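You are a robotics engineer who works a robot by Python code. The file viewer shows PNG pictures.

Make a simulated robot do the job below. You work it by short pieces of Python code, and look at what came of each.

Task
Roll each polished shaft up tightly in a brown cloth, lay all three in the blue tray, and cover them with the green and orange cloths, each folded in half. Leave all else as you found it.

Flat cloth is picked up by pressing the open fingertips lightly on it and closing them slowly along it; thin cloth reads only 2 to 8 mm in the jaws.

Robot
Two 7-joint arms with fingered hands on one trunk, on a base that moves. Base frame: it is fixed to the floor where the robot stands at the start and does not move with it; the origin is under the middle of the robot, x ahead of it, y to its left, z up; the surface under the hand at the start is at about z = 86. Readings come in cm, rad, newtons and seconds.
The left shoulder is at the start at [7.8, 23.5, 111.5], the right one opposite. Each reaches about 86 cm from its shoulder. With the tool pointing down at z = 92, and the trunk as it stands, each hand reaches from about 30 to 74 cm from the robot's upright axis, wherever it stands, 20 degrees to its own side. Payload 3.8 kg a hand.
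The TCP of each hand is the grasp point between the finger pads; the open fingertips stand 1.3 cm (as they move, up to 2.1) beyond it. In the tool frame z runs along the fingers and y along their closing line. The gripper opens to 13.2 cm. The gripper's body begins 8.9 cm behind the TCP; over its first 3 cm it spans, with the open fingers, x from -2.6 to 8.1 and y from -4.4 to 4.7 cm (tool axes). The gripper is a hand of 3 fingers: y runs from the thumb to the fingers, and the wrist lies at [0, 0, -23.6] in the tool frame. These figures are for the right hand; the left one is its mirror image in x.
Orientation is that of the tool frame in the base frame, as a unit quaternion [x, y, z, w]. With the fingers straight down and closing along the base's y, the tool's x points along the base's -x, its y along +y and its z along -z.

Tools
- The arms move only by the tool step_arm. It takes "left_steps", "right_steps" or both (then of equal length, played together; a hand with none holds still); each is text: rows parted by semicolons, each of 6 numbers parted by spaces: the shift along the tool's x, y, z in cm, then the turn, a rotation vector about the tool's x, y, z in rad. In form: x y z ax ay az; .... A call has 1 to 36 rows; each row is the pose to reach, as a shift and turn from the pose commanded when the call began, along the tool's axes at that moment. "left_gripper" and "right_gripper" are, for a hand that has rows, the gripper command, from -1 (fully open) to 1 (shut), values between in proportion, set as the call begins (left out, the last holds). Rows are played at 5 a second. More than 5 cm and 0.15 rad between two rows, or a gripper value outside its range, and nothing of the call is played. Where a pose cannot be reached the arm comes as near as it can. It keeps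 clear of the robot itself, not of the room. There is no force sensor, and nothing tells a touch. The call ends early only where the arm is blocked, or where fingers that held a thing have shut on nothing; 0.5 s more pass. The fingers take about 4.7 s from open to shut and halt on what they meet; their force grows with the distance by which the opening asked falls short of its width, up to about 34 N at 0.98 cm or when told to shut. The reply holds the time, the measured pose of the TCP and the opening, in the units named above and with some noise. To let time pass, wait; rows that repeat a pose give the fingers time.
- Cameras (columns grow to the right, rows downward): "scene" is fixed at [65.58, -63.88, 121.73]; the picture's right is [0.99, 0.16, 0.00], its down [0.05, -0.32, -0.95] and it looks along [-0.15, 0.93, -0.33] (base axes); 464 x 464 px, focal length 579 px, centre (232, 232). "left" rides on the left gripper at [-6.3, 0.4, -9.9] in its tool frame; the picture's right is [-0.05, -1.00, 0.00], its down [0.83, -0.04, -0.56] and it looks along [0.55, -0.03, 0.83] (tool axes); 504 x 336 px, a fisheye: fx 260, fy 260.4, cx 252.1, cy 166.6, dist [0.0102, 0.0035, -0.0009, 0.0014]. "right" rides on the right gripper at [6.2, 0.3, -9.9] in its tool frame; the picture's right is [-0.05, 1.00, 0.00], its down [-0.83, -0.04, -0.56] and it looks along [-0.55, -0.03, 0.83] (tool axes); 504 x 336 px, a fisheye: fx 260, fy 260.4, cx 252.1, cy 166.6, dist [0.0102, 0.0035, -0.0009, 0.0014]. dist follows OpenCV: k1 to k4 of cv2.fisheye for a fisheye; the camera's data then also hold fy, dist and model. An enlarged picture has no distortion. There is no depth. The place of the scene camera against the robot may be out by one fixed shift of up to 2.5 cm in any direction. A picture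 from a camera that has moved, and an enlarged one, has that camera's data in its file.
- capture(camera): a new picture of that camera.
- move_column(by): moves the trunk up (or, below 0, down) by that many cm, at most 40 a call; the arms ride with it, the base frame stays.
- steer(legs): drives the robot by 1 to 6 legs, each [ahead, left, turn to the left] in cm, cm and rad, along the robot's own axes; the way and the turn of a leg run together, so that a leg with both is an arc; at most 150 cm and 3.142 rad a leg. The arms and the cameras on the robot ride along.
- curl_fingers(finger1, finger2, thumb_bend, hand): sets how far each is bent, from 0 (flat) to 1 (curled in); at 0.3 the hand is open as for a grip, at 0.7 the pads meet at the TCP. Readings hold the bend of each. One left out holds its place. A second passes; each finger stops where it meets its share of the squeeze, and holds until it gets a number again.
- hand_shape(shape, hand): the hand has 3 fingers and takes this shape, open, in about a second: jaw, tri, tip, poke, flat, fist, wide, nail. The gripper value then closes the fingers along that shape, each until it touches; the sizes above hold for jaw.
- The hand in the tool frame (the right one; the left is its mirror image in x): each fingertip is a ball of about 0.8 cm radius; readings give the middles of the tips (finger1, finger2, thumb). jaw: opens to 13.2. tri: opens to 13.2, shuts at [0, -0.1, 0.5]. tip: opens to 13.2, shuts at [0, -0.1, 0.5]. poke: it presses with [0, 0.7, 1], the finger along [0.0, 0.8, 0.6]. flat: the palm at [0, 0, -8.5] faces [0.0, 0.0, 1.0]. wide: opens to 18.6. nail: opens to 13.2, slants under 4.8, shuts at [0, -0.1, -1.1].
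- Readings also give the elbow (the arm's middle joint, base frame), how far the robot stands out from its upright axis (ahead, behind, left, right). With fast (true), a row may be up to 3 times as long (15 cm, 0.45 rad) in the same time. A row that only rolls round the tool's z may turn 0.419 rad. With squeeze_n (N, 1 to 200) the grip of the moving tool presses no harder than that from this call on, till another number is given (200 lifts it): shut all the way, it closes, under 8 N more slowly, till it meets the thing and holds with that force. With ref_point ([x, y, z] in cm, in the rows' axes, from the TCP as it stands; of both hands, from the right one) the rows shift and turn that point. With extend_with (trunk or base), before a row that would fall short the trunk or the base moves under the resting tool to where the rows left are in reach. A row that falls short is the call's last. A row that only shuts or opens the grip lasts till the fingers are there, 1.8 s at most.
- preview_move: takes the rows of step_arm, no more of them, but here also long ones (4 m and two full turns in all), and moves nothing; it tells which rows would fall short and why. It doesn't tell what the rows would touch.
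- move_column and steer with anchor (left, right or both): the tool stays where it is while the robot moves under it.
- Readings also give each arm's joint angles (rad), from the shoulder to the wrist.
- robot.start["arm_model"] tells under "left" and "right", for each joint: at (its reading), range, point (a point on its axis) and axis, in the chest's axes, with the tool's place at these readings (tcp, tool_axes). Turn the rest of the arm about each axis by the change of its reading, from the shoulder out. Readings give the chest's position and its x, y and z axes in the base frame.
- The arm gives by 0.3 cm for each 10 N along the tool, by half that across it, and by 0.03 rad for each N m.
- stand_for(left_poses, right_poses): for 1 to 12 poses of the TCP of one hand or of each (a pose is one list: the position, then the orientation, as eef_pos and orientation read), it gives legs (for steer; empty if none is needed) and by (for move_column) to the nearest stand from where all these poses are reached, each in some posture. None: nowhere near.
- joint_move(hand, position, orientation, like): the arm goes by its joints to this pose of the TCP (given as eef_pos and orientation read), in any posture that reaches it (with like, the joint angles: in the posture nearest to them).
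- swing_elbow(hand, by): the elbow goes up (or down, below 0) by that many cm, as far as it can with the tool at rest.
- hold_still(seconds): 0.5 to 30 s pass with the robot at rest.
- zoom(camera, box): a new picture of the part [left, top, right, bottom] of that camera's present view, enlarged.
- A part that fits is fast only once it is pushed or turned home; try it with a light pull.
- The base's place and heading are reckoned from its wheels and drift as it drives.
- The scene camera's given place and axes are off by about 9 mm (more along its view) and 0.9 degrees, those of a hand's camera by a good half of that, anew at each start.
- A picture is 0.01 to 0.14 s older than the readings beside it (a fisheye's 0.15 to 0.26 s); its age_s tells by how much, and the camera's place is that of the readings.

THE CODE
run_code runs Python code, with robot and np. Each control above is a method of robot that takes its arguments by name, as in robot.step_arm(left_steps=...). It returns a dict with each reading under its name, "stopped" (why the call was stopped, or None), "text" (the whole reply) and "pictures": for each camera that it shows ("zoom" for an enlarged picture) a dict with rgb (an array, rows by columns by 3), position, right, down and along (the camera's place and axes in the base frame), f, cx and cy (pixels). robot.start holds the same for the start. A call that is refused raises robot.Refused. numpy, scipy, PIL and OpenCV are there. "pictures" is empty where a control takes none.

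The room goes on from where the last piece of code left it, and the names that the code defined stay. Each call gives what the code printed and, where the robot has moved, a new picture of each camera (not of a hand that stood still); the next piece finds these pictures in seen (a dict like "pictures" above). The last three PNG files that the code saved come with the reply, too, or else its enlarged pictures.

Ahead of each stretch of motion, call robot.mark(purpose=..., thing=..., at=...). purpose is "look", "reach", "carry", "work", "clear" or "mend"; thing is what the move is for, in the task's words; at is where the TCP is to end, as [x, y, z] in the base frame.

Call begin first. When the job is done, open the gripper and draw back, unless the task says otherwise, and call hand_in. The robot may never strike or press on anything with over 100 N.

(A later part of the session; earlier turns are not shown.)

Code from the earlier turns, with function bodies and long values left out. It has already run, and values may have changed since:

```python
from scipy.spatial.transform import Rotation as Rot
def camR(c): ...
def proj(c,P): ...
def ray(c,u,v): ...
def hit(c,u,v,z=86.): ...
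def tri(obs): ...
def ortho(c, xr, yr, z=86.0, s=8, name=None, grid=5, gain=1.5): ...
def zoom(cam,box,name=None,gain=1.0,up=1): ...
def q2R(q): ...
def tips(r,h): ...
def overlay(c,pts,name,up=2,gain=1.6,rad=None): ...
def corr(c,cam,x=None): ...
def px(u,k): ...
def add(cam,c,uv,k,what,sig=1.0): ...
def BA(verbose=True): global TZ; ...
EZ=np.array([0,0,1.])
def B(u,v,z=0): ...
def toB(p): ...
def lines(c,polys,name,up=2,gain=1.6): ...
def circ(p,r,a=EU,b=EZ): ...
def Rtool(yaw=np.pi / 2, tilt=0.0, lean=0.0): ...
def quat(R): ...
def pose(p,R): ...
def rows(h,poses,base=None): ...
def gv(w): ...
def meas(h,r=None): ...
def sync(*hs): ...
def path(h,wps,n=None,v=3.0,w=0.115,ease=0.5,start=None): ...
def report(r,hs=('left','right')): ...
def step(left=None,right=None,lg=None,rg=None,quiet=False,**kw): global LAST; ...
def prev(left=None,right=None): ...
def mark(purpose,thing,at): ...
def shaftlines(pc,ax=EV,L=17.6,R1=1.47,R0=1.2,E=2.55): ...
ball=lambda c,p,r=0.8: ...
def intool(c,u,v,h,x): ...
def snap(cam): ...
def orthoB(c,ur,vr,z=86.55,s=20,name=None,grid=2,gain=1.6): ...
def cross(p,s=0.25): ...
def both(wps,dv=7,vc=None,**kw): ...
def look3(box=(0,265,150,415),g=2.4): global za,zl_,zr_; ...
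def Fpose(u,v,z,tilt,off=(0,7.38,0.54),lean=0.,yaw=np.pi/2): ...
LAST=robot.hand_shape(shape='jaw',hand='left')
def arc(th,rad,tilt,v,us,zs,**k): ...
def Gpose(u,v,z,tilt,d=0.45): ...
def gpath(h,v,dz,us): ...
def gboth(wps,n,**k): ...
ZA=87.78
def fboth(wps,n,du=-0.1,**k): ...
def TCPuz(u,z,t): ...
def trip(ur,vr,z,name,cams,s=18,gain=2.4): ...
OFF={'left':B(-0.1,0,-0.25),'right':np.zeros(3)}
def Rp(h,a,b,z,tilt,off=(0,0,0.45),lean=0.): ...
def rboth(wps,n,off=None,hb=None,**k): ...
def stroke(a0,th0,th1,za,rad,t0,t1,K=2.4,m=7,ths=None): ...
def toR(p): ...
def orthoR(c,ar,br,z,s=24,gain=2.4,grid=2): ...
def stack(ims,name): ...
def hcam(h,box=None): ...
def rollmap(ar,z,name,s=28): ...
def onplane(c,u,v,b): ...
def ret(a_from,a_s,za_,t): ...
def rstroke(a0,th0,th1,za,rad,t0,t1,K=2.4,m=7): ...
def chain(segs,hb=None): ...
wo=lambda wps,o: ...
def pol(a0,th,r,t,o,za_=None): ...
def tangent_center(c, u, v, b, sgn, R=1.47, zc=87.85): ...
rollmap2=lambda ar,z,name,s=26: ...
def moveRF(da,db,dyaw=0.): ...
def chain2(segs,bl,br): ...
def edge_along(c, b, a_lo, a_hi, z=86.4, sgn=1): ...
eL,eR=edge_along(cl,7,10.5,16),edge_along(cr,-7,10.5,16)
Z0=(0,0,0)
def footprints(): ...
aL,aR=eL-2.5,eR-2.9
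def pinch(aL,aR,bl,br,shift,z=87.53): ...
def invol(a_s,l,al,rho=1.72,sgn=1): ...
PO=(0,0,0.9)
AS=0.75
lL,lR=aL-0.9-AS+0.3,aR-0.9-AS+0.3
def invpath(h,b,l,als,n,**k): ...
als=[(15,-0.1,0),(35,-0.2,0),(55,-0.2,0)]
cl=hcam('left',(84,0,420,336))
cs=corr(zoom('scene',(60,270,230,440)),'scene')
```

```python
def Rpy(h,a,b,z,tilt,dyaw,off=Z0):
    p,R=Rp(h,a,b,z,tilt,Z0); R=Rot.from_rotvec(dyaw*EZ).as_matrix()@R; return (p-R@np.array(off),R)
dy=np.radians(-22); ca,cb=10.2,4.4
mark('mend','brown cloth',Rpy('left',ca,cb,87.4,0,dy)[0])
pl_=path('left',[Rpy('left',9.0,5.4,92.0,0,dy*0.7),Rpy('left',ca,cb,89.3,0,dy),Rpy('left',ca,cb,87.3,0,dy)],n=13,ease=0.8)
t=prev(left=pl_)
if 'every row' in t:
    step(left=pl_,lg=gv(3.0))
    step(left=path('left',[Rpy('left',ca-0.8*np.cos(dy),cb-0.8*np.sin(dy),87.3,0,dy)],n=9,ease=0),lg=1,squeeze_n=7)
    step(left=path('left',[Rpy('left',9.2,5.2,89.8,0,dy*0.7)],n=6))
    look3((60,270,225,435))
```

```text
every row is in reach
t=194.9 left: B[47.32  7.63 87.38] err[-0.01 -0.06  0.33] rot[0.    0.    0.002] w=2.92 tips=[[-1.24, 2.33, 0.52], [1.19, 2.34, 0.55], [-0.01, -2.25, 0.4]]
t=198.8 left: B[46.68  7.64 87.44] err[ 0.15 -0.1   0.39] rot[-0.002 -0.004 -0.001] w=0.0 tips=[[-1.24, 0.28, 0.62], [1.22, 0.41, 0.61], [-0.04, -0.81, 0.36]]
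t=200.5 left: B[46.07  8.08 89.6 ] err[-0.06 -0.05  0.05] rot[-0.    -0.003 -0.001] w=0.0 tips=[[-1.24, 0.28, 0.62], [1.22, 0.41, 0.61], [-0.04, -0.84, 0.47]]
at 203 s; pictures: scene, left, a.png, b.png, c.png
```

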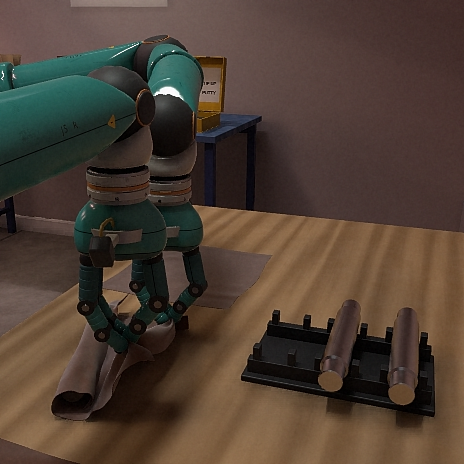

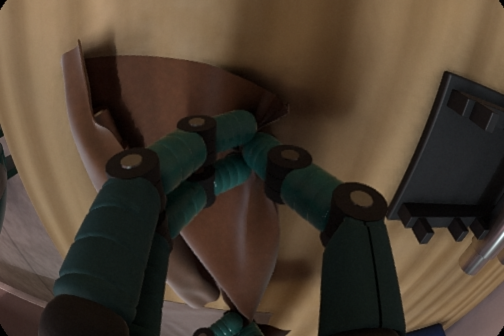

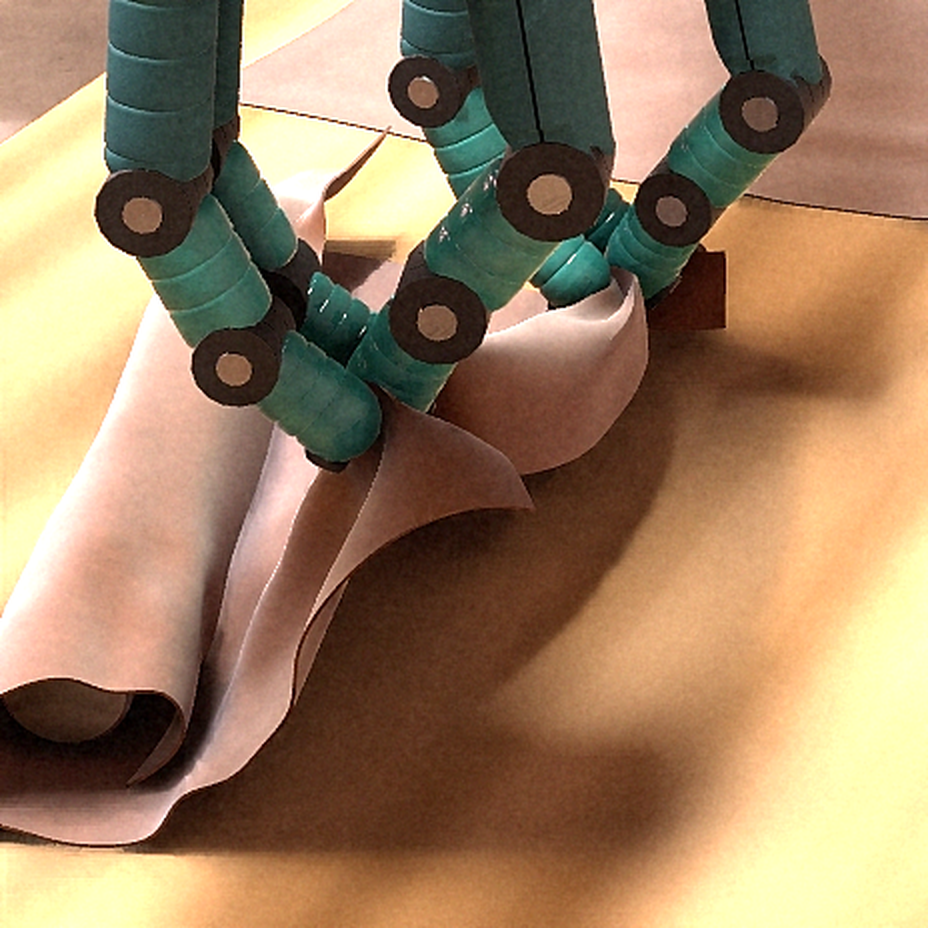

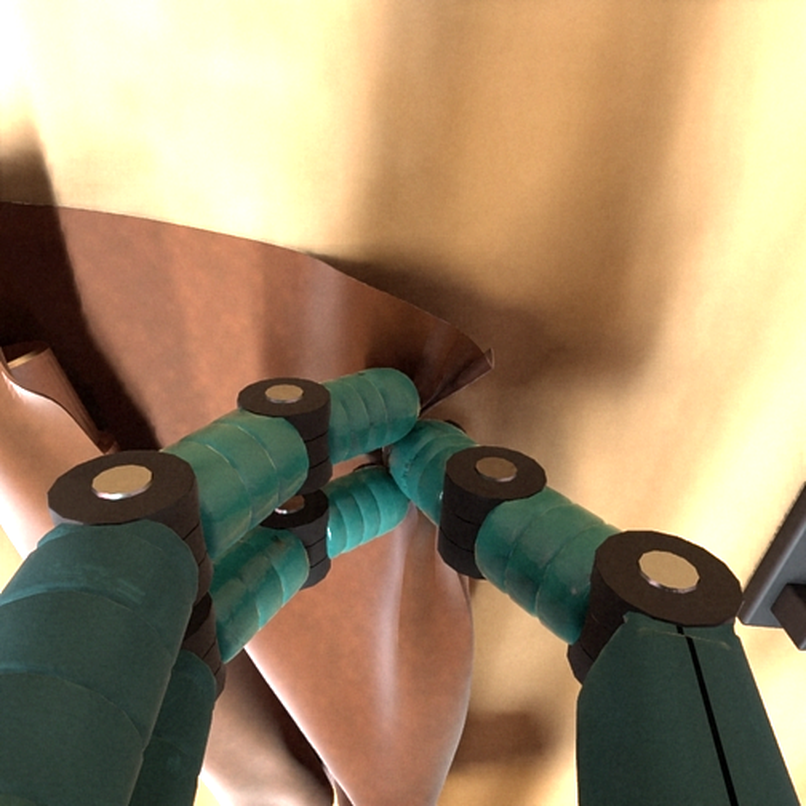

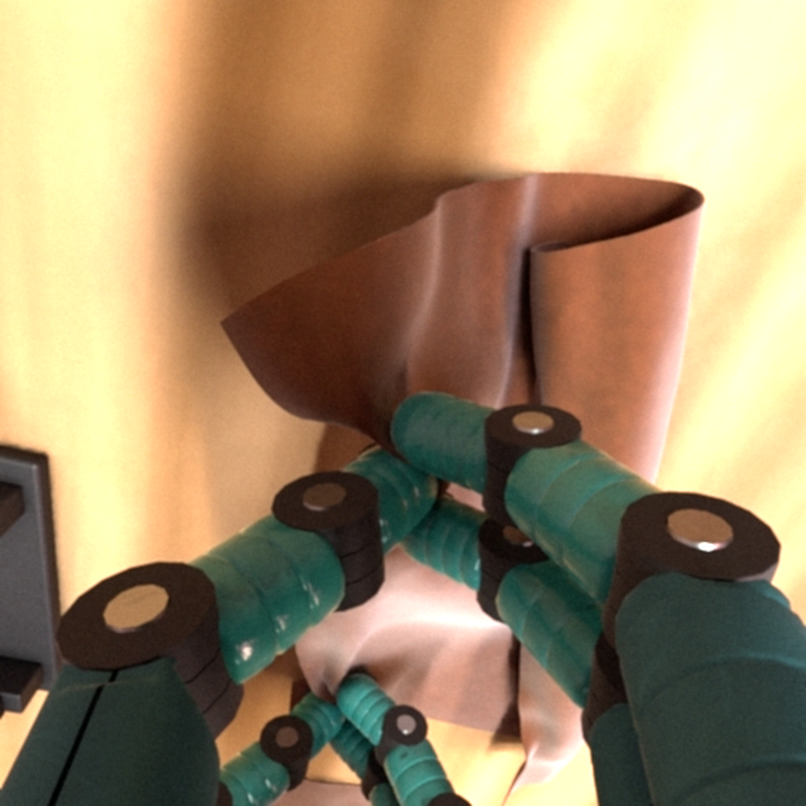

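```python
for h in ('left','right'):
    p,R=meas(h); print(h,toR(p-OFF[h]).round(2),LAST[h+'_opening'] if h+'_opening' in LAST else None)
print([k for k in LAST.keys()])
look3()
```

```text
left [ 9.13  5.17 89.85] None
right [ 6.29 -7.01 93.65] None
['stopped', 'text', 't', 'left_eef_pos', 'left_orientation', 'left_grip_width', 'left_shape', 'left_bend', 'left_fingertips', 'left_joint angles', 'left_elbow', 'right_eef_pos', 'right_orientation', 'right_grip_width', 'right_shape', 'right_bend', 'right_fingertips', 'right_joint angles', 'right_elbow', "left joints allow a turn about the tool's z of", 'trunk travel left (down, up)', 'robot x, y, heading', 'stands out', 'chest position', 'chest axes', 'pictures']
at 204 s; pictures: a.png, b.png, c.png
```

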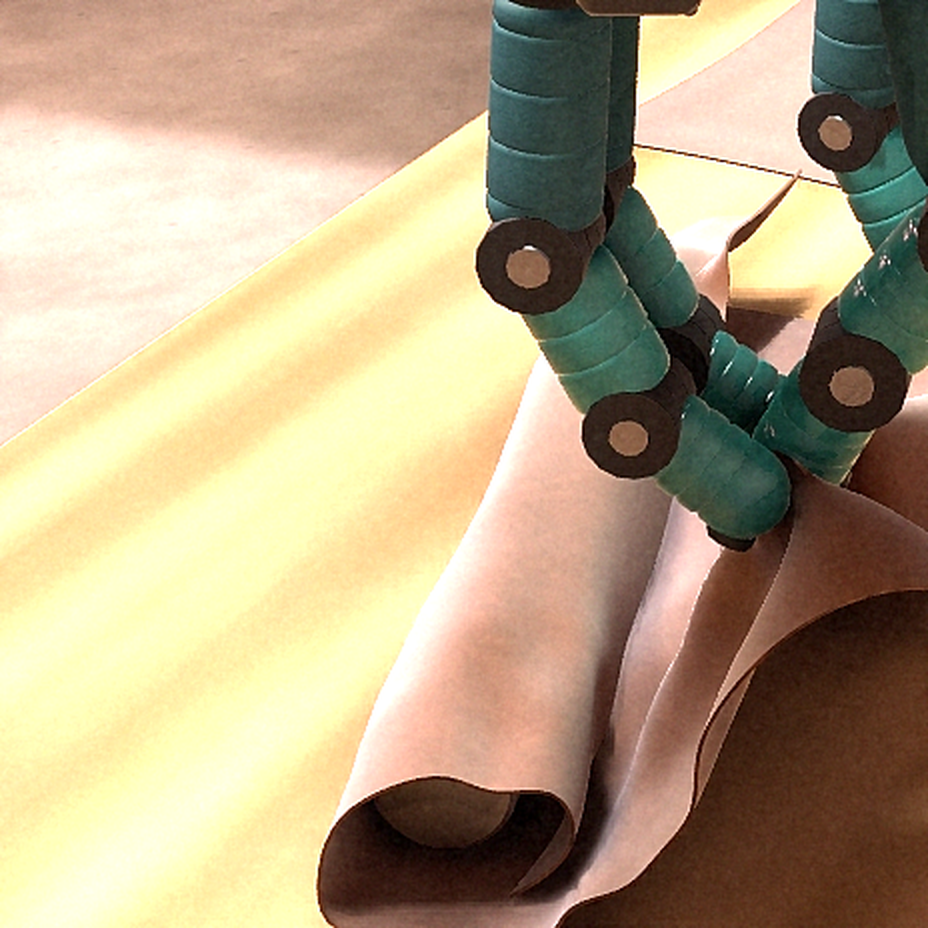

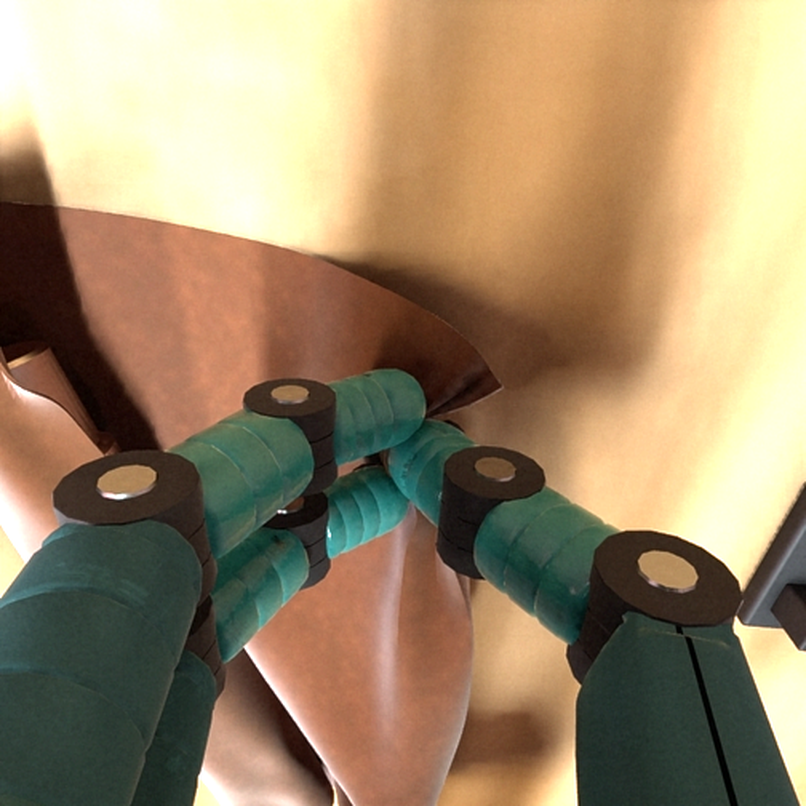

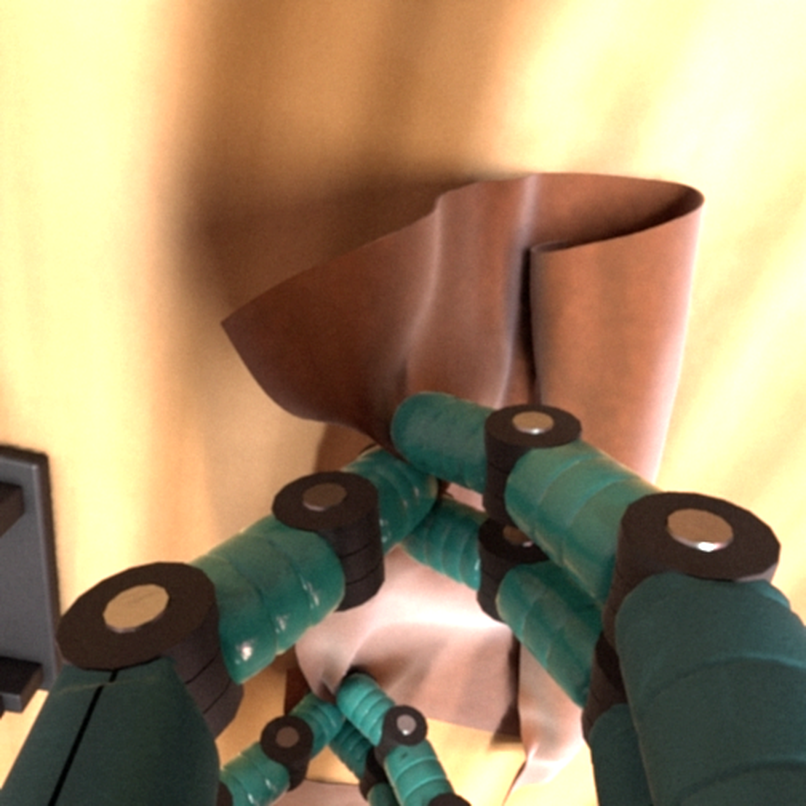

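```python
lL=9.5; lR=9.0
mark('work','roll the shaft up in the brown cloth',Rp('right',*(lambda az:(az[0],-7,az[1]))(invol(AS,lR,110)),0,PO)[0])
def wp(h,b,l,al,t=0,dy=0):
    a,z=invol(AS,l,al); return Rpy(h,a,b,z,t,dy,PO)
PL=path('left',[wp('left',6.8,lL,50,0,np.radians(-6)),wp('left',7.6,lL,80),wp('left',7.7,lL,110)],n=12,ease=0.6)
PR=path('right',[wp('right',-7,lR,62),wp('right',-7,lR,85),wp('right',-7,lR,110)],n=12,ease=0.6)
r=step(left=PL,right=PR)
look3()
```

```text
t=206.7 left: B[36.83  7.57 94.97] err[-0.01 -0.15  0.03] rot[-0.007 -0.002 -0.005] w=0.0 tips=[[-1.2, -0.18, 0.4], [1.22, 0.47, 0.58], [-0.03, -0.58, 0.39]]
t=206.7 right: B[41.62 -6.02 94.78] err[-0.07  0.18  0.06] rot[0.005 0.003 0.002] w=0.0 tips=[[1.15, 0.37, 0.69], [-1.15, 0.37, 0.45], [-0.03, -0.45, 0.51]]
at 207 s; pictures: scene, right, left, a.png, b.png, c.png
```

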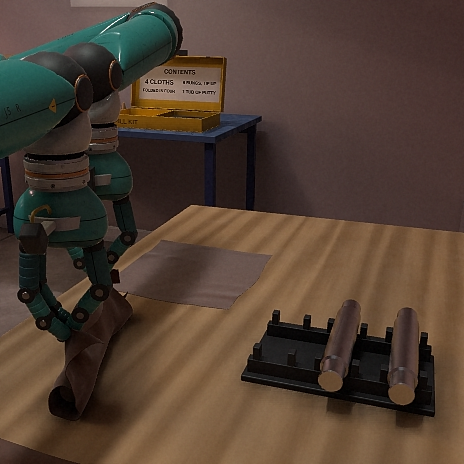

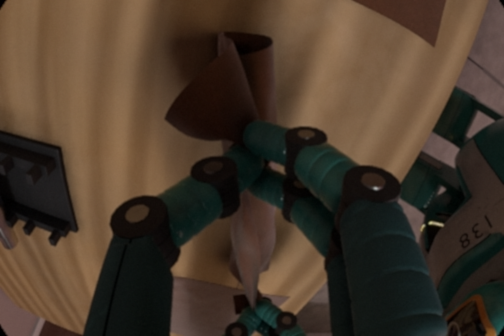

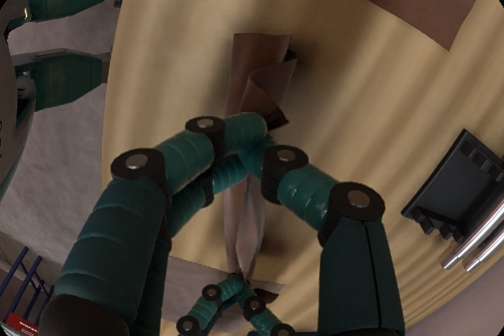

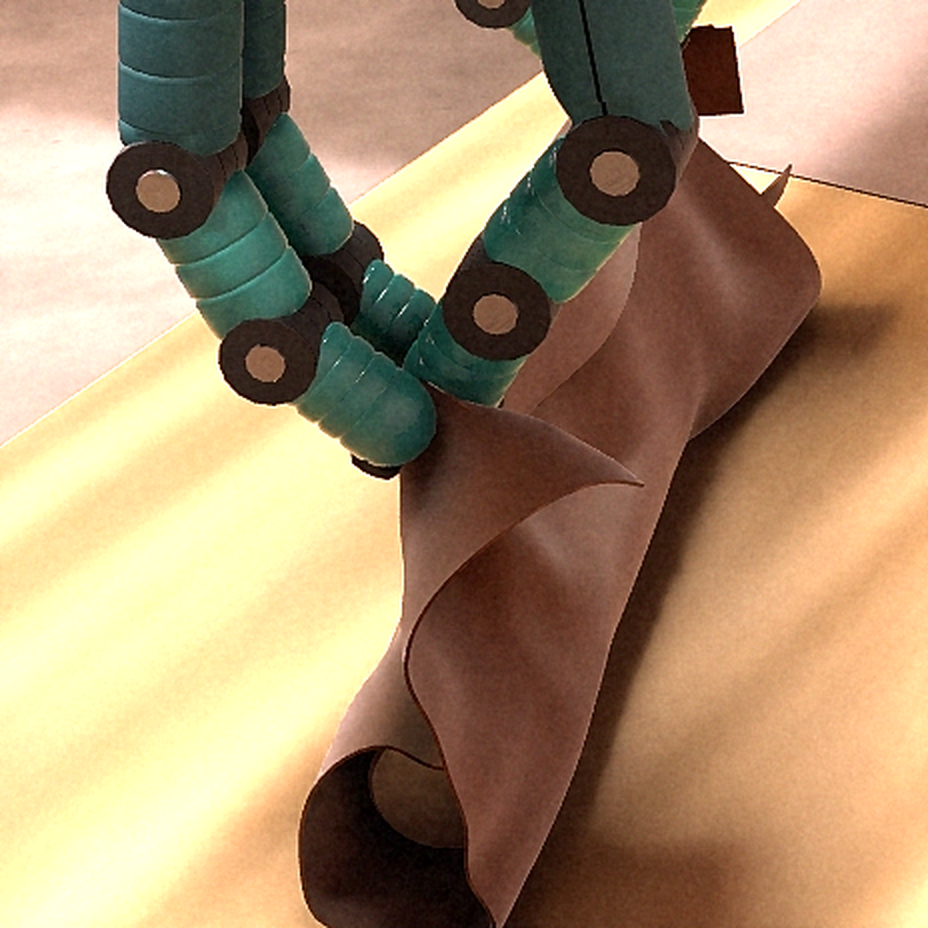

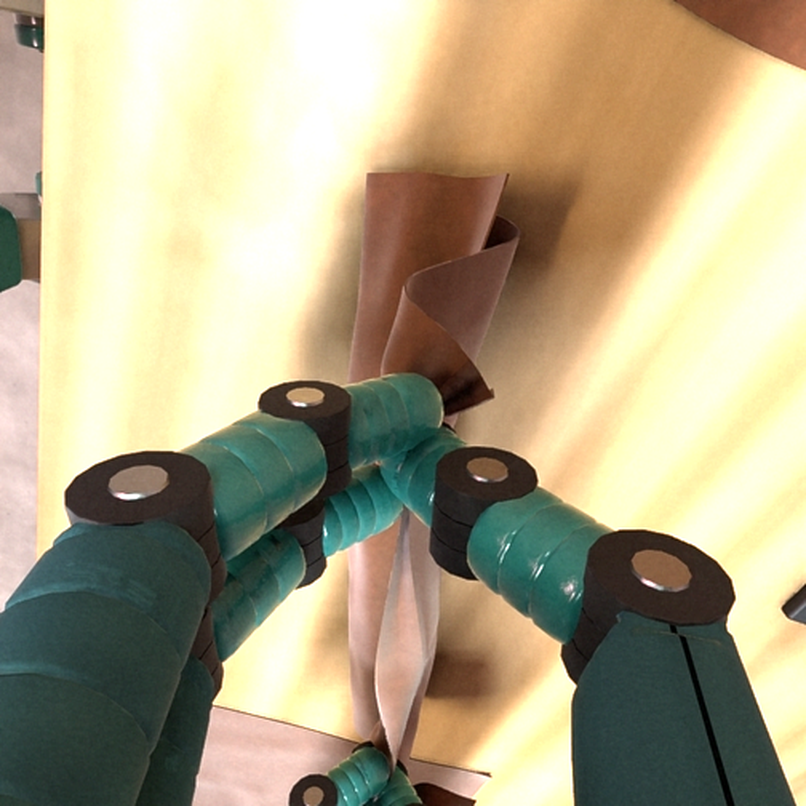

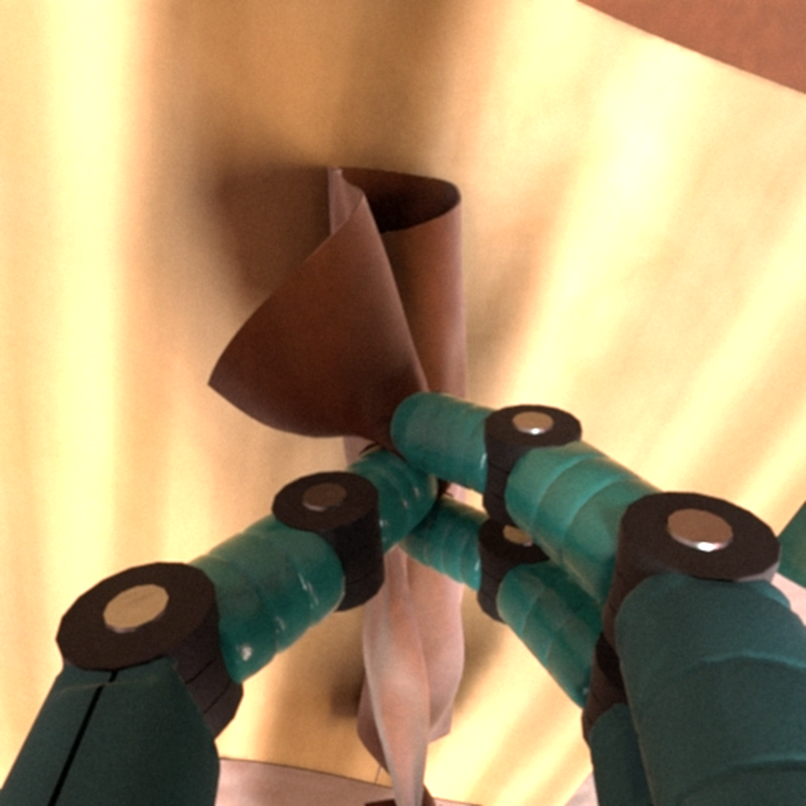

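```python
mark('work','roll the shaft up in the brown cloth',wp('right',-7,lR+0.3,170,0.3)[0])
PL=path('left',[wp('left',7.7,lL+0.1,130,0.1),wp('left',7.7,lL+0.25,150,0.22),wp('left',7.7,lL+0.4,170,0.3)],n=9,ease=0.6)
PR=path('right',[wp('right',-7,lR+0.1,130,0.1),wp('right',-7,lR+0.2,150,0.22),wp('right',-7,lR+0.3,170,0.3)],n=9,ease=0.6)
r=step(left=PL,right=PR)
look3((0,310,150,460))
```

```text
t=209.2 left: B[32.77  6.27 91.08] err[-0.1  -0.14  0.06] rot[-0.003  0.001 -0.004] w=0.0 tips=[[-1.2, -0.18, 0.4], [1.22, 0.47, 0.58], [-0.03, -0.58, 0.39]]
t=209.2 right: B[38.34 -7.18 91.62] err[0.22 0.19 0.46] rot[0.    0.021 0.004] w=0.0 tips=[[1.15, 0.37, 0.69], [-1.15, 0.37, 0.45], [-0.03, -0.45, 0.51]]
at 209 s; pictures: scene, right, left, a.png, b.png, c.png
```

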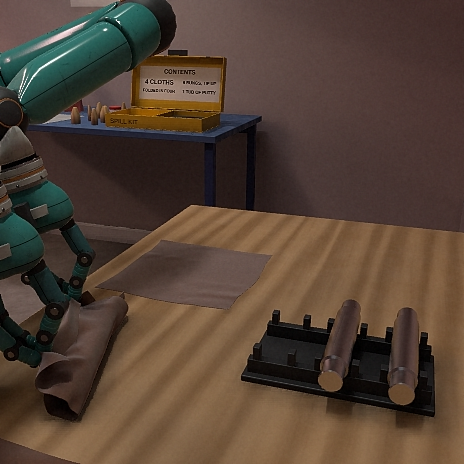

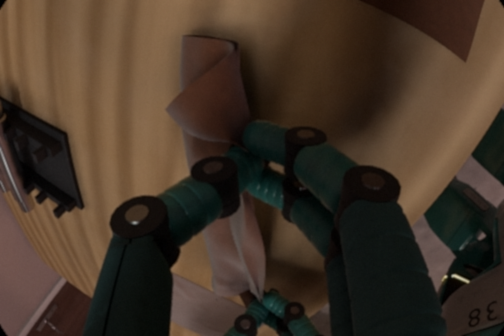

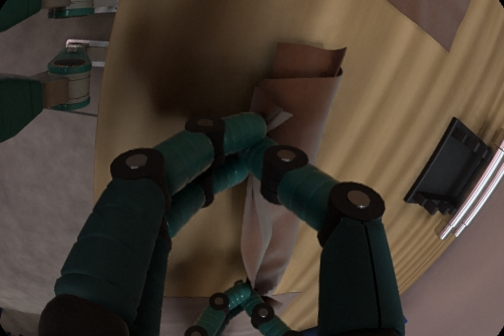

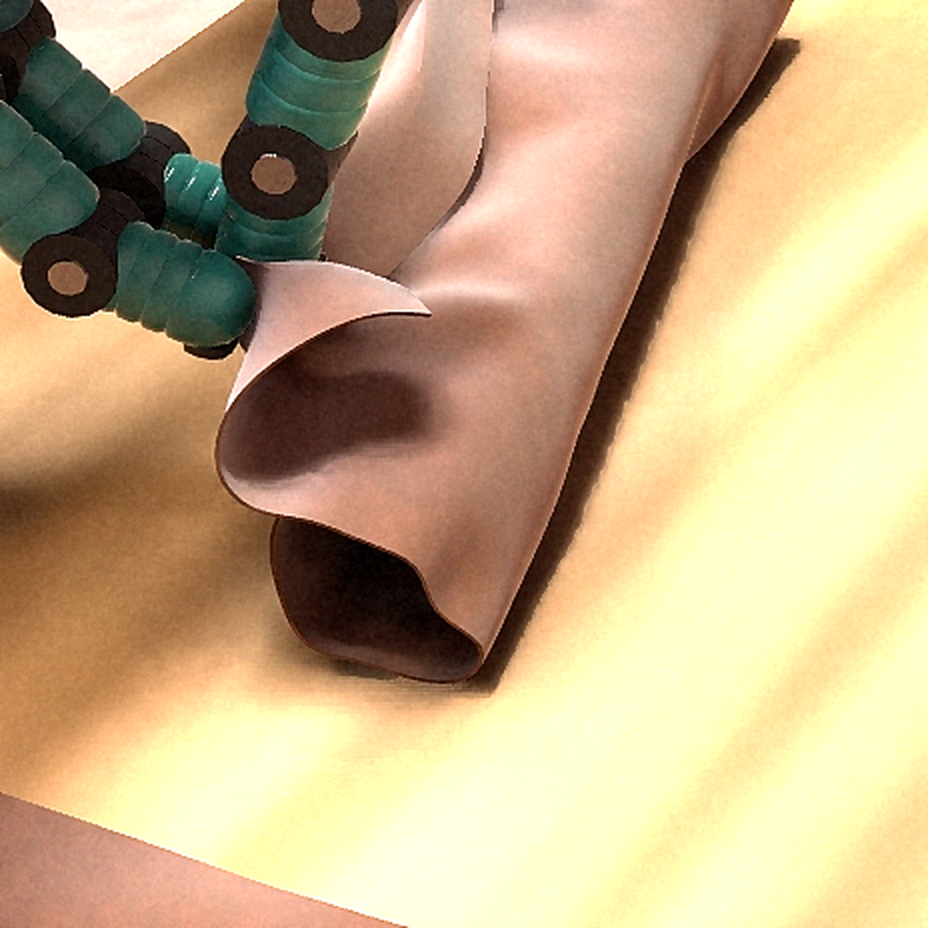

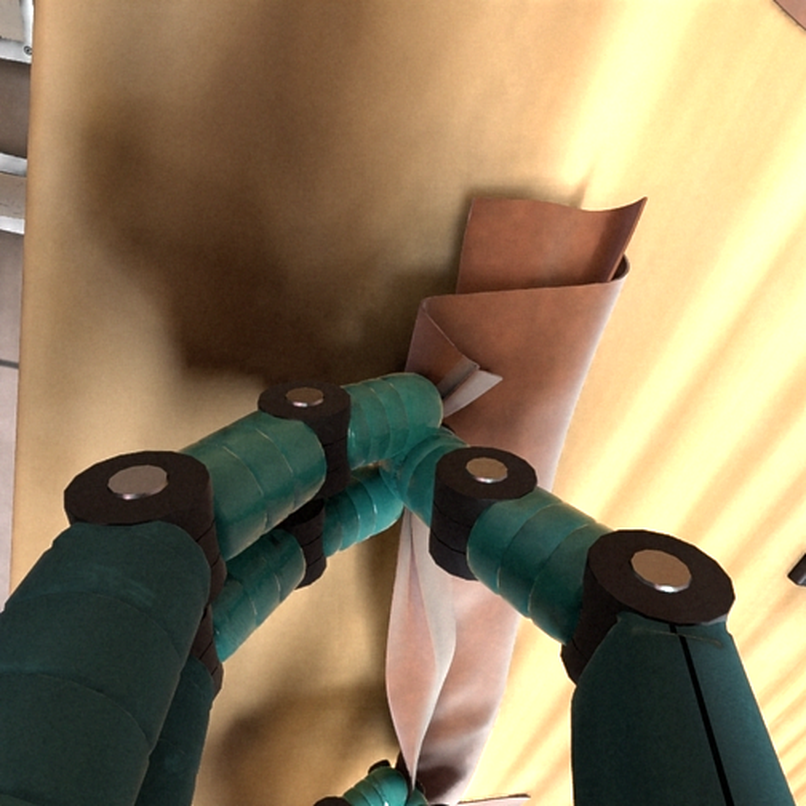

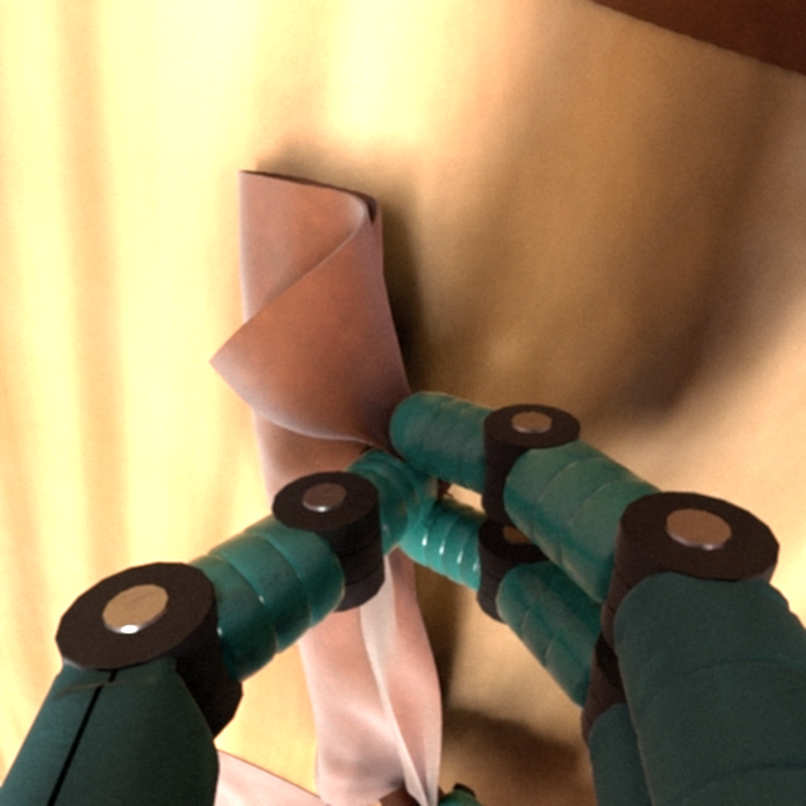

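```python
rollmap2((-8,8),89.0,'m.png',s=30)
za=zoom('scene',(0,260,190,450),'a.png',2.4,2)
print(LAST['text'])
```

```text
t: 209.2
left_eef_pos: [33.35, 0.83, 91.08]
left_orientation: [0.75, -0.645, 0.098, -0.112]
left_grip_width: 0.0
left_shape: jaw
left_bend: [0.74, 0.71, 0.7]
left_fingertips: [[-1.2, -0.18, 0.4], [1.22, 0.47, 0.58], [-0.03, -0.58, 0.39]]
left_joint angles: [2.335, 0.667, -1.604, 2.327, -1.616, 1.351, 2.306]
left_elbow: [37.38, 25.31, 125.01]
right_eef_pos: [36.65, -13.35, 91.62]
right_orientation: [0.753, -0.643, 0.089, -0.107]
right_grip_width: 0.0
right_shape: jaw
right_bend: [0.71, 0.72, 0.7]
right_fingertips: [[1.15, 0.37, 0.69], [-1.15, 0.37, 0.45], [-0.03, -0.45, 0.51]]
right_joint angles: [1.351, 0.916, -0.634, 2.512, 1.326, -2.002, -1.644]
right_elbow: [33.11, -41.29, 101.49]
right hand out of reach, approached as far as the arm can: row 9 (row 9: joint 4, 6 at its end (1 is at the shoulder); short by 0.5 cm and 0.017 rad)
left joints allow a turn about the tool's z of: [5.236, -0.698]
right joints allow a turn about the tool's z of: [4.538, -1.396]
trunk travel left (down, up): [-40.6, 7.6]
robot x, y, heading: [-0.09, 0.05, 0.004]
stands out: [45.0, 28.0, 33.0, 49.0]
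chest position: [3.12, -0.01, 110.79]
chest axes: [[0.9209, 0.0, -0.3898], [0.0, 1.0, 0.0001], [0.3898, -0.0001, 0.9209]]
at 209 s; pictures: m.png, a.png
```

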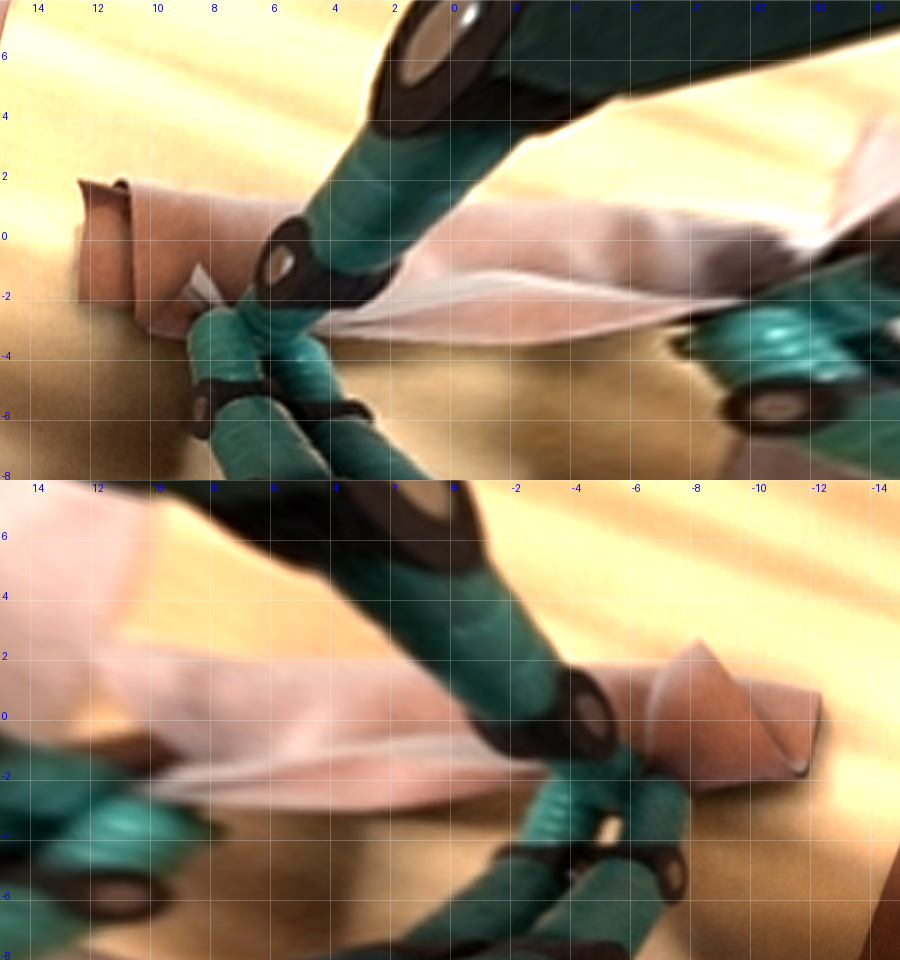

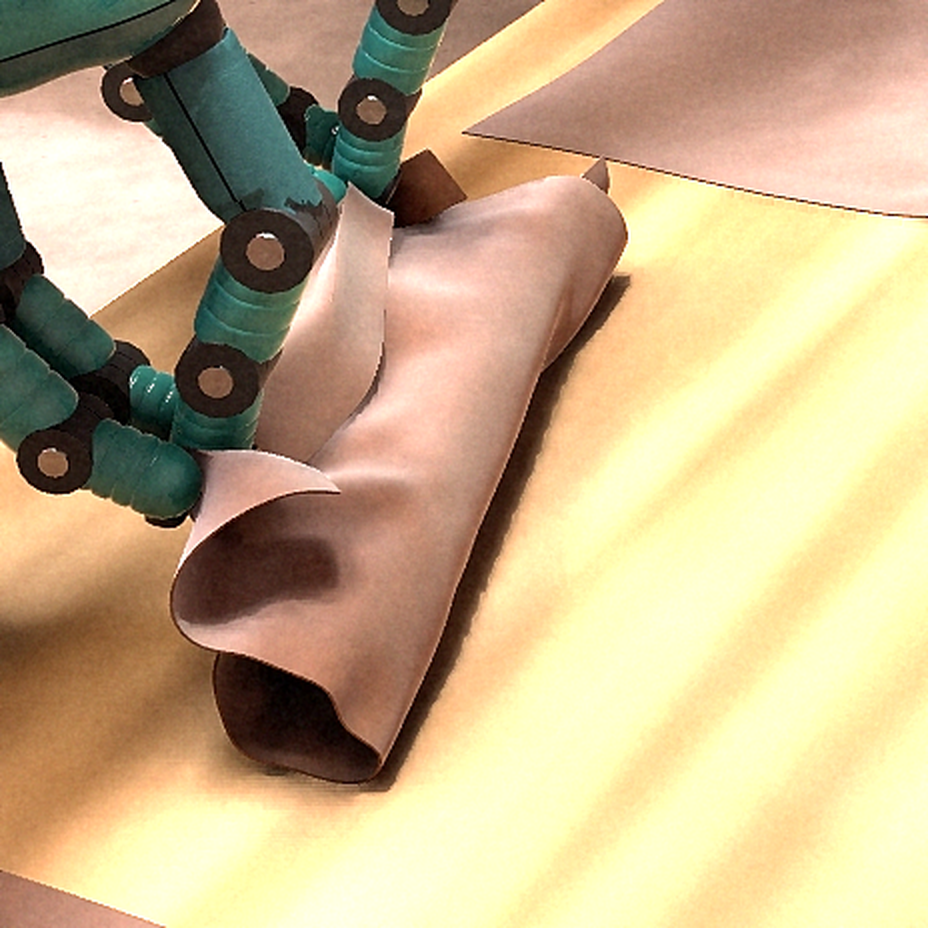

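```python
AS=0.0
mark('work','roll the shaft up in the brown cloth',wp('right',-7,8.45,186,0.2)[0])
PL=path('left',[wp('left',8.3,9.4,175,0.27),wp('left',8.7,9.7,188,0.25)],n=5,ease=0.8)
PR=path('right',[wp('right',-7,8.4,174,0.22),wp('right',-7,8.45,186,0.2)],n=5,ease=0.8)
r=step(left=PL,right=PR)
for h in('left','right'): print(h,toR(tips(r,h)-OFF[h]).round(2))
look3((0,290,160,450))
```

```text
t=210.7 left: B[32.09  6.85 89.87] err[ 0.05 -0.33  0.23] rot[-0.007 -0.004 -0.003] w=0.0 tips=[[-1.2, -0.18, 0.4], [1.22, 0.47, 0.58], [-0.03, -0.58, 0.39]]
t=210.7 right: B[38.33 -6.94 90.58] err[0.08 0.39 0.41] rot[0.001 0.022 0.006] w=0.0 tips=[[1.15, 0.37, 0.69], [-1.15, 0.37, 0.45], [-0.03, -0.45, 0.51]]
left [[-4.26  9.56 89.77]
 [-4.85  7.14 89.45]
 [-3.88  8.39 89.89]]
right [[-3.25 -7.8  89.83]
 [-3.31 -5.51 90.08]
 [-2.48 -6.62 90.16]]
at 211 s; pictures: scene, right, left, a.png, b.png, c.png
```

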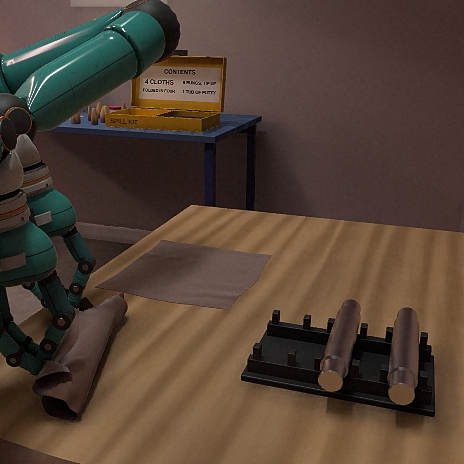

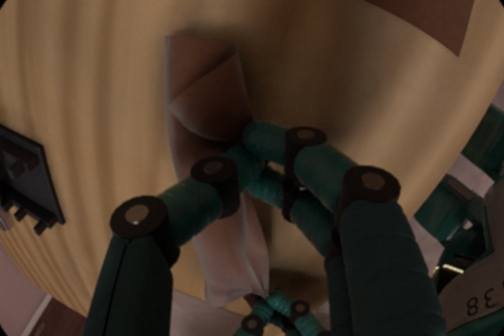

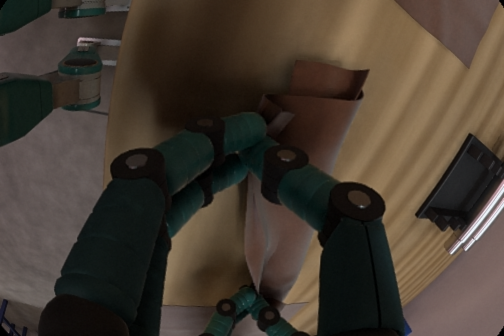

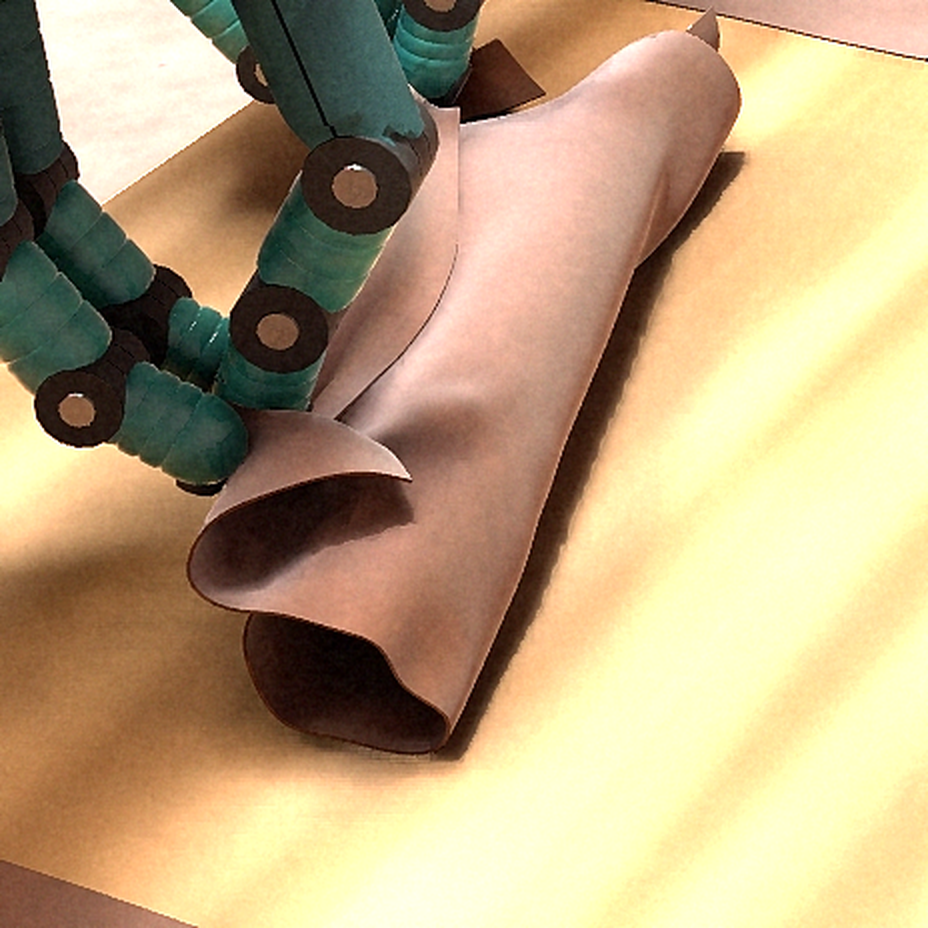

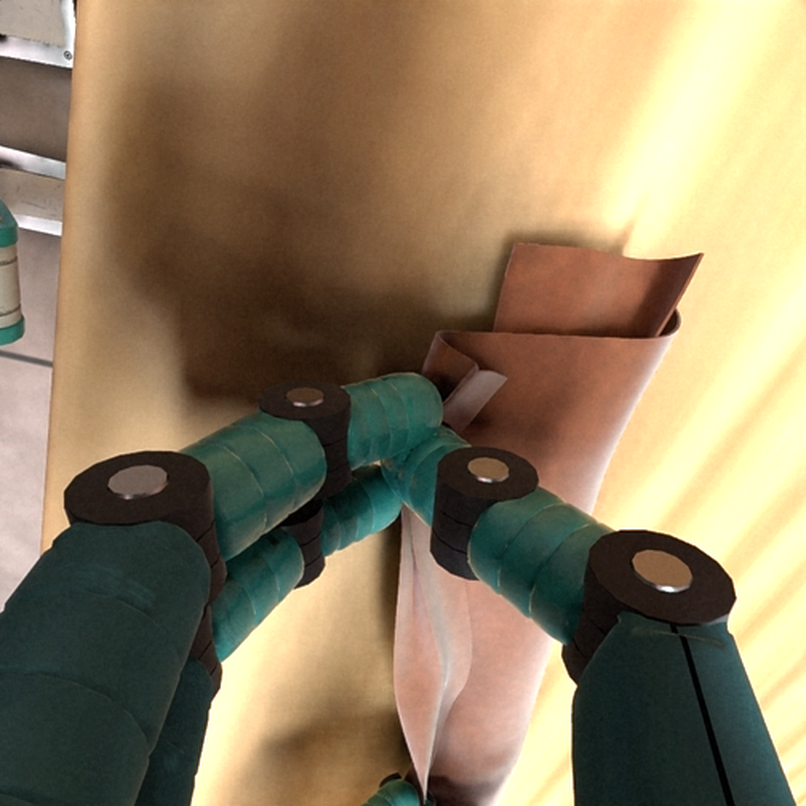

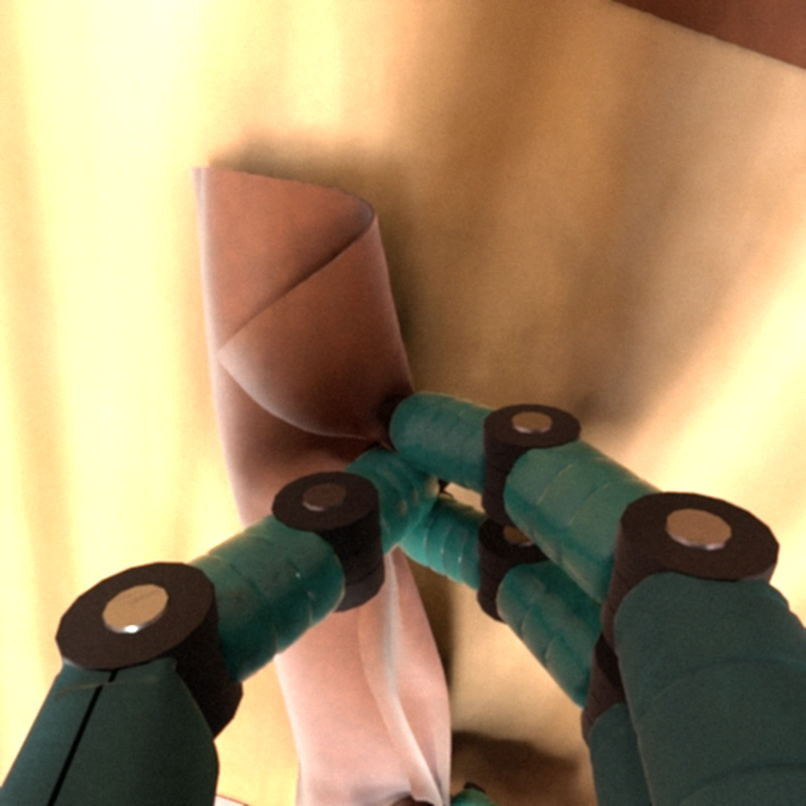

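```python
T3=(0,-2.55,0.42)
mark('work','roll the shaft up in the brown cloth',Rp('right',-5.8,-6.6,88.2,0,T3)[0])
PL=path('left',[Rp('left',-4.2,8.3,89.5,0.1,T3)],n=7,ease=0)
PR=path('right',[Rp('right',-2.9,-6.6,89.7,0.05,T3)],n=7,ease=0)
PL+=path('left',[Rp('left',-5.2,8.3,88.7,0.03,T3),Rp('left',-7.0,8.3,88.1,0,T3)],n=6,ease=0.4,start=PL[-1])
PR+=path('right',[Rp('right',-4.0,-6.8,88.9,0.0,T3),Rp('right',-5.8,-7.0,88.1,0,T3)],n=6,ease=0.4,start=PR[-1])
prev(PL,PR)
```

```text
every row is in reach
at 211 s; pictures: scene
```

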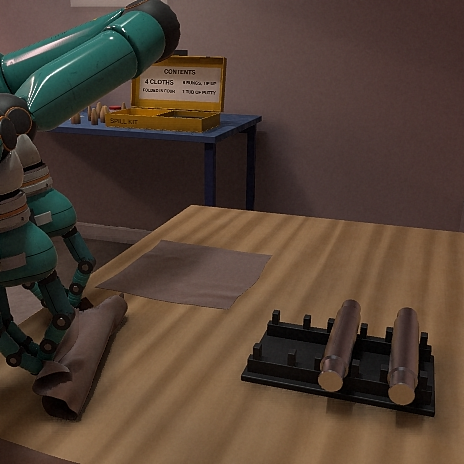

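```python
r=step(left=PL,right=PR,lg=gv(3.5),rg=gv(3.5))
for h in('left','right'): print(h,toR(tips(r,h)-OFF[h]).round(2))
look3((0,290,160,450))
```

```text
t=213.8 left: B[27.26  5.21 88.3 ] err[-0.08 -0.01  0.03] rot[ 0.001  0.002 -0.001] w=3.46 tips=[[-1.2, 2.52, 0.55], [1.22, 2.48, 0.49], [-0.07, -2.59, 0.35]]
t=213.8 right: B[33.56 -8.86 89.01] err[0.19 0.08 0.49] rot[-0.004  0.017 -0.001] w=3.56 tips=[[1.24, 2.52, 0.45], [-1.21, 2.62, 0.54], [0.0, -2.59, 0.42]]
left [[-12.15   9.52  88.01]
 [-12.11   7.1   88.06]
 [ -7.04   8.39  88.2 ]]
right [[-10.67  -8.22  88.61]
 [-10.77  -5.77  88.51]
 [ -5.56  -6.99  88.55]]
at 214 s; pictures: scene, right, left, a.png, b.png, c.png
```

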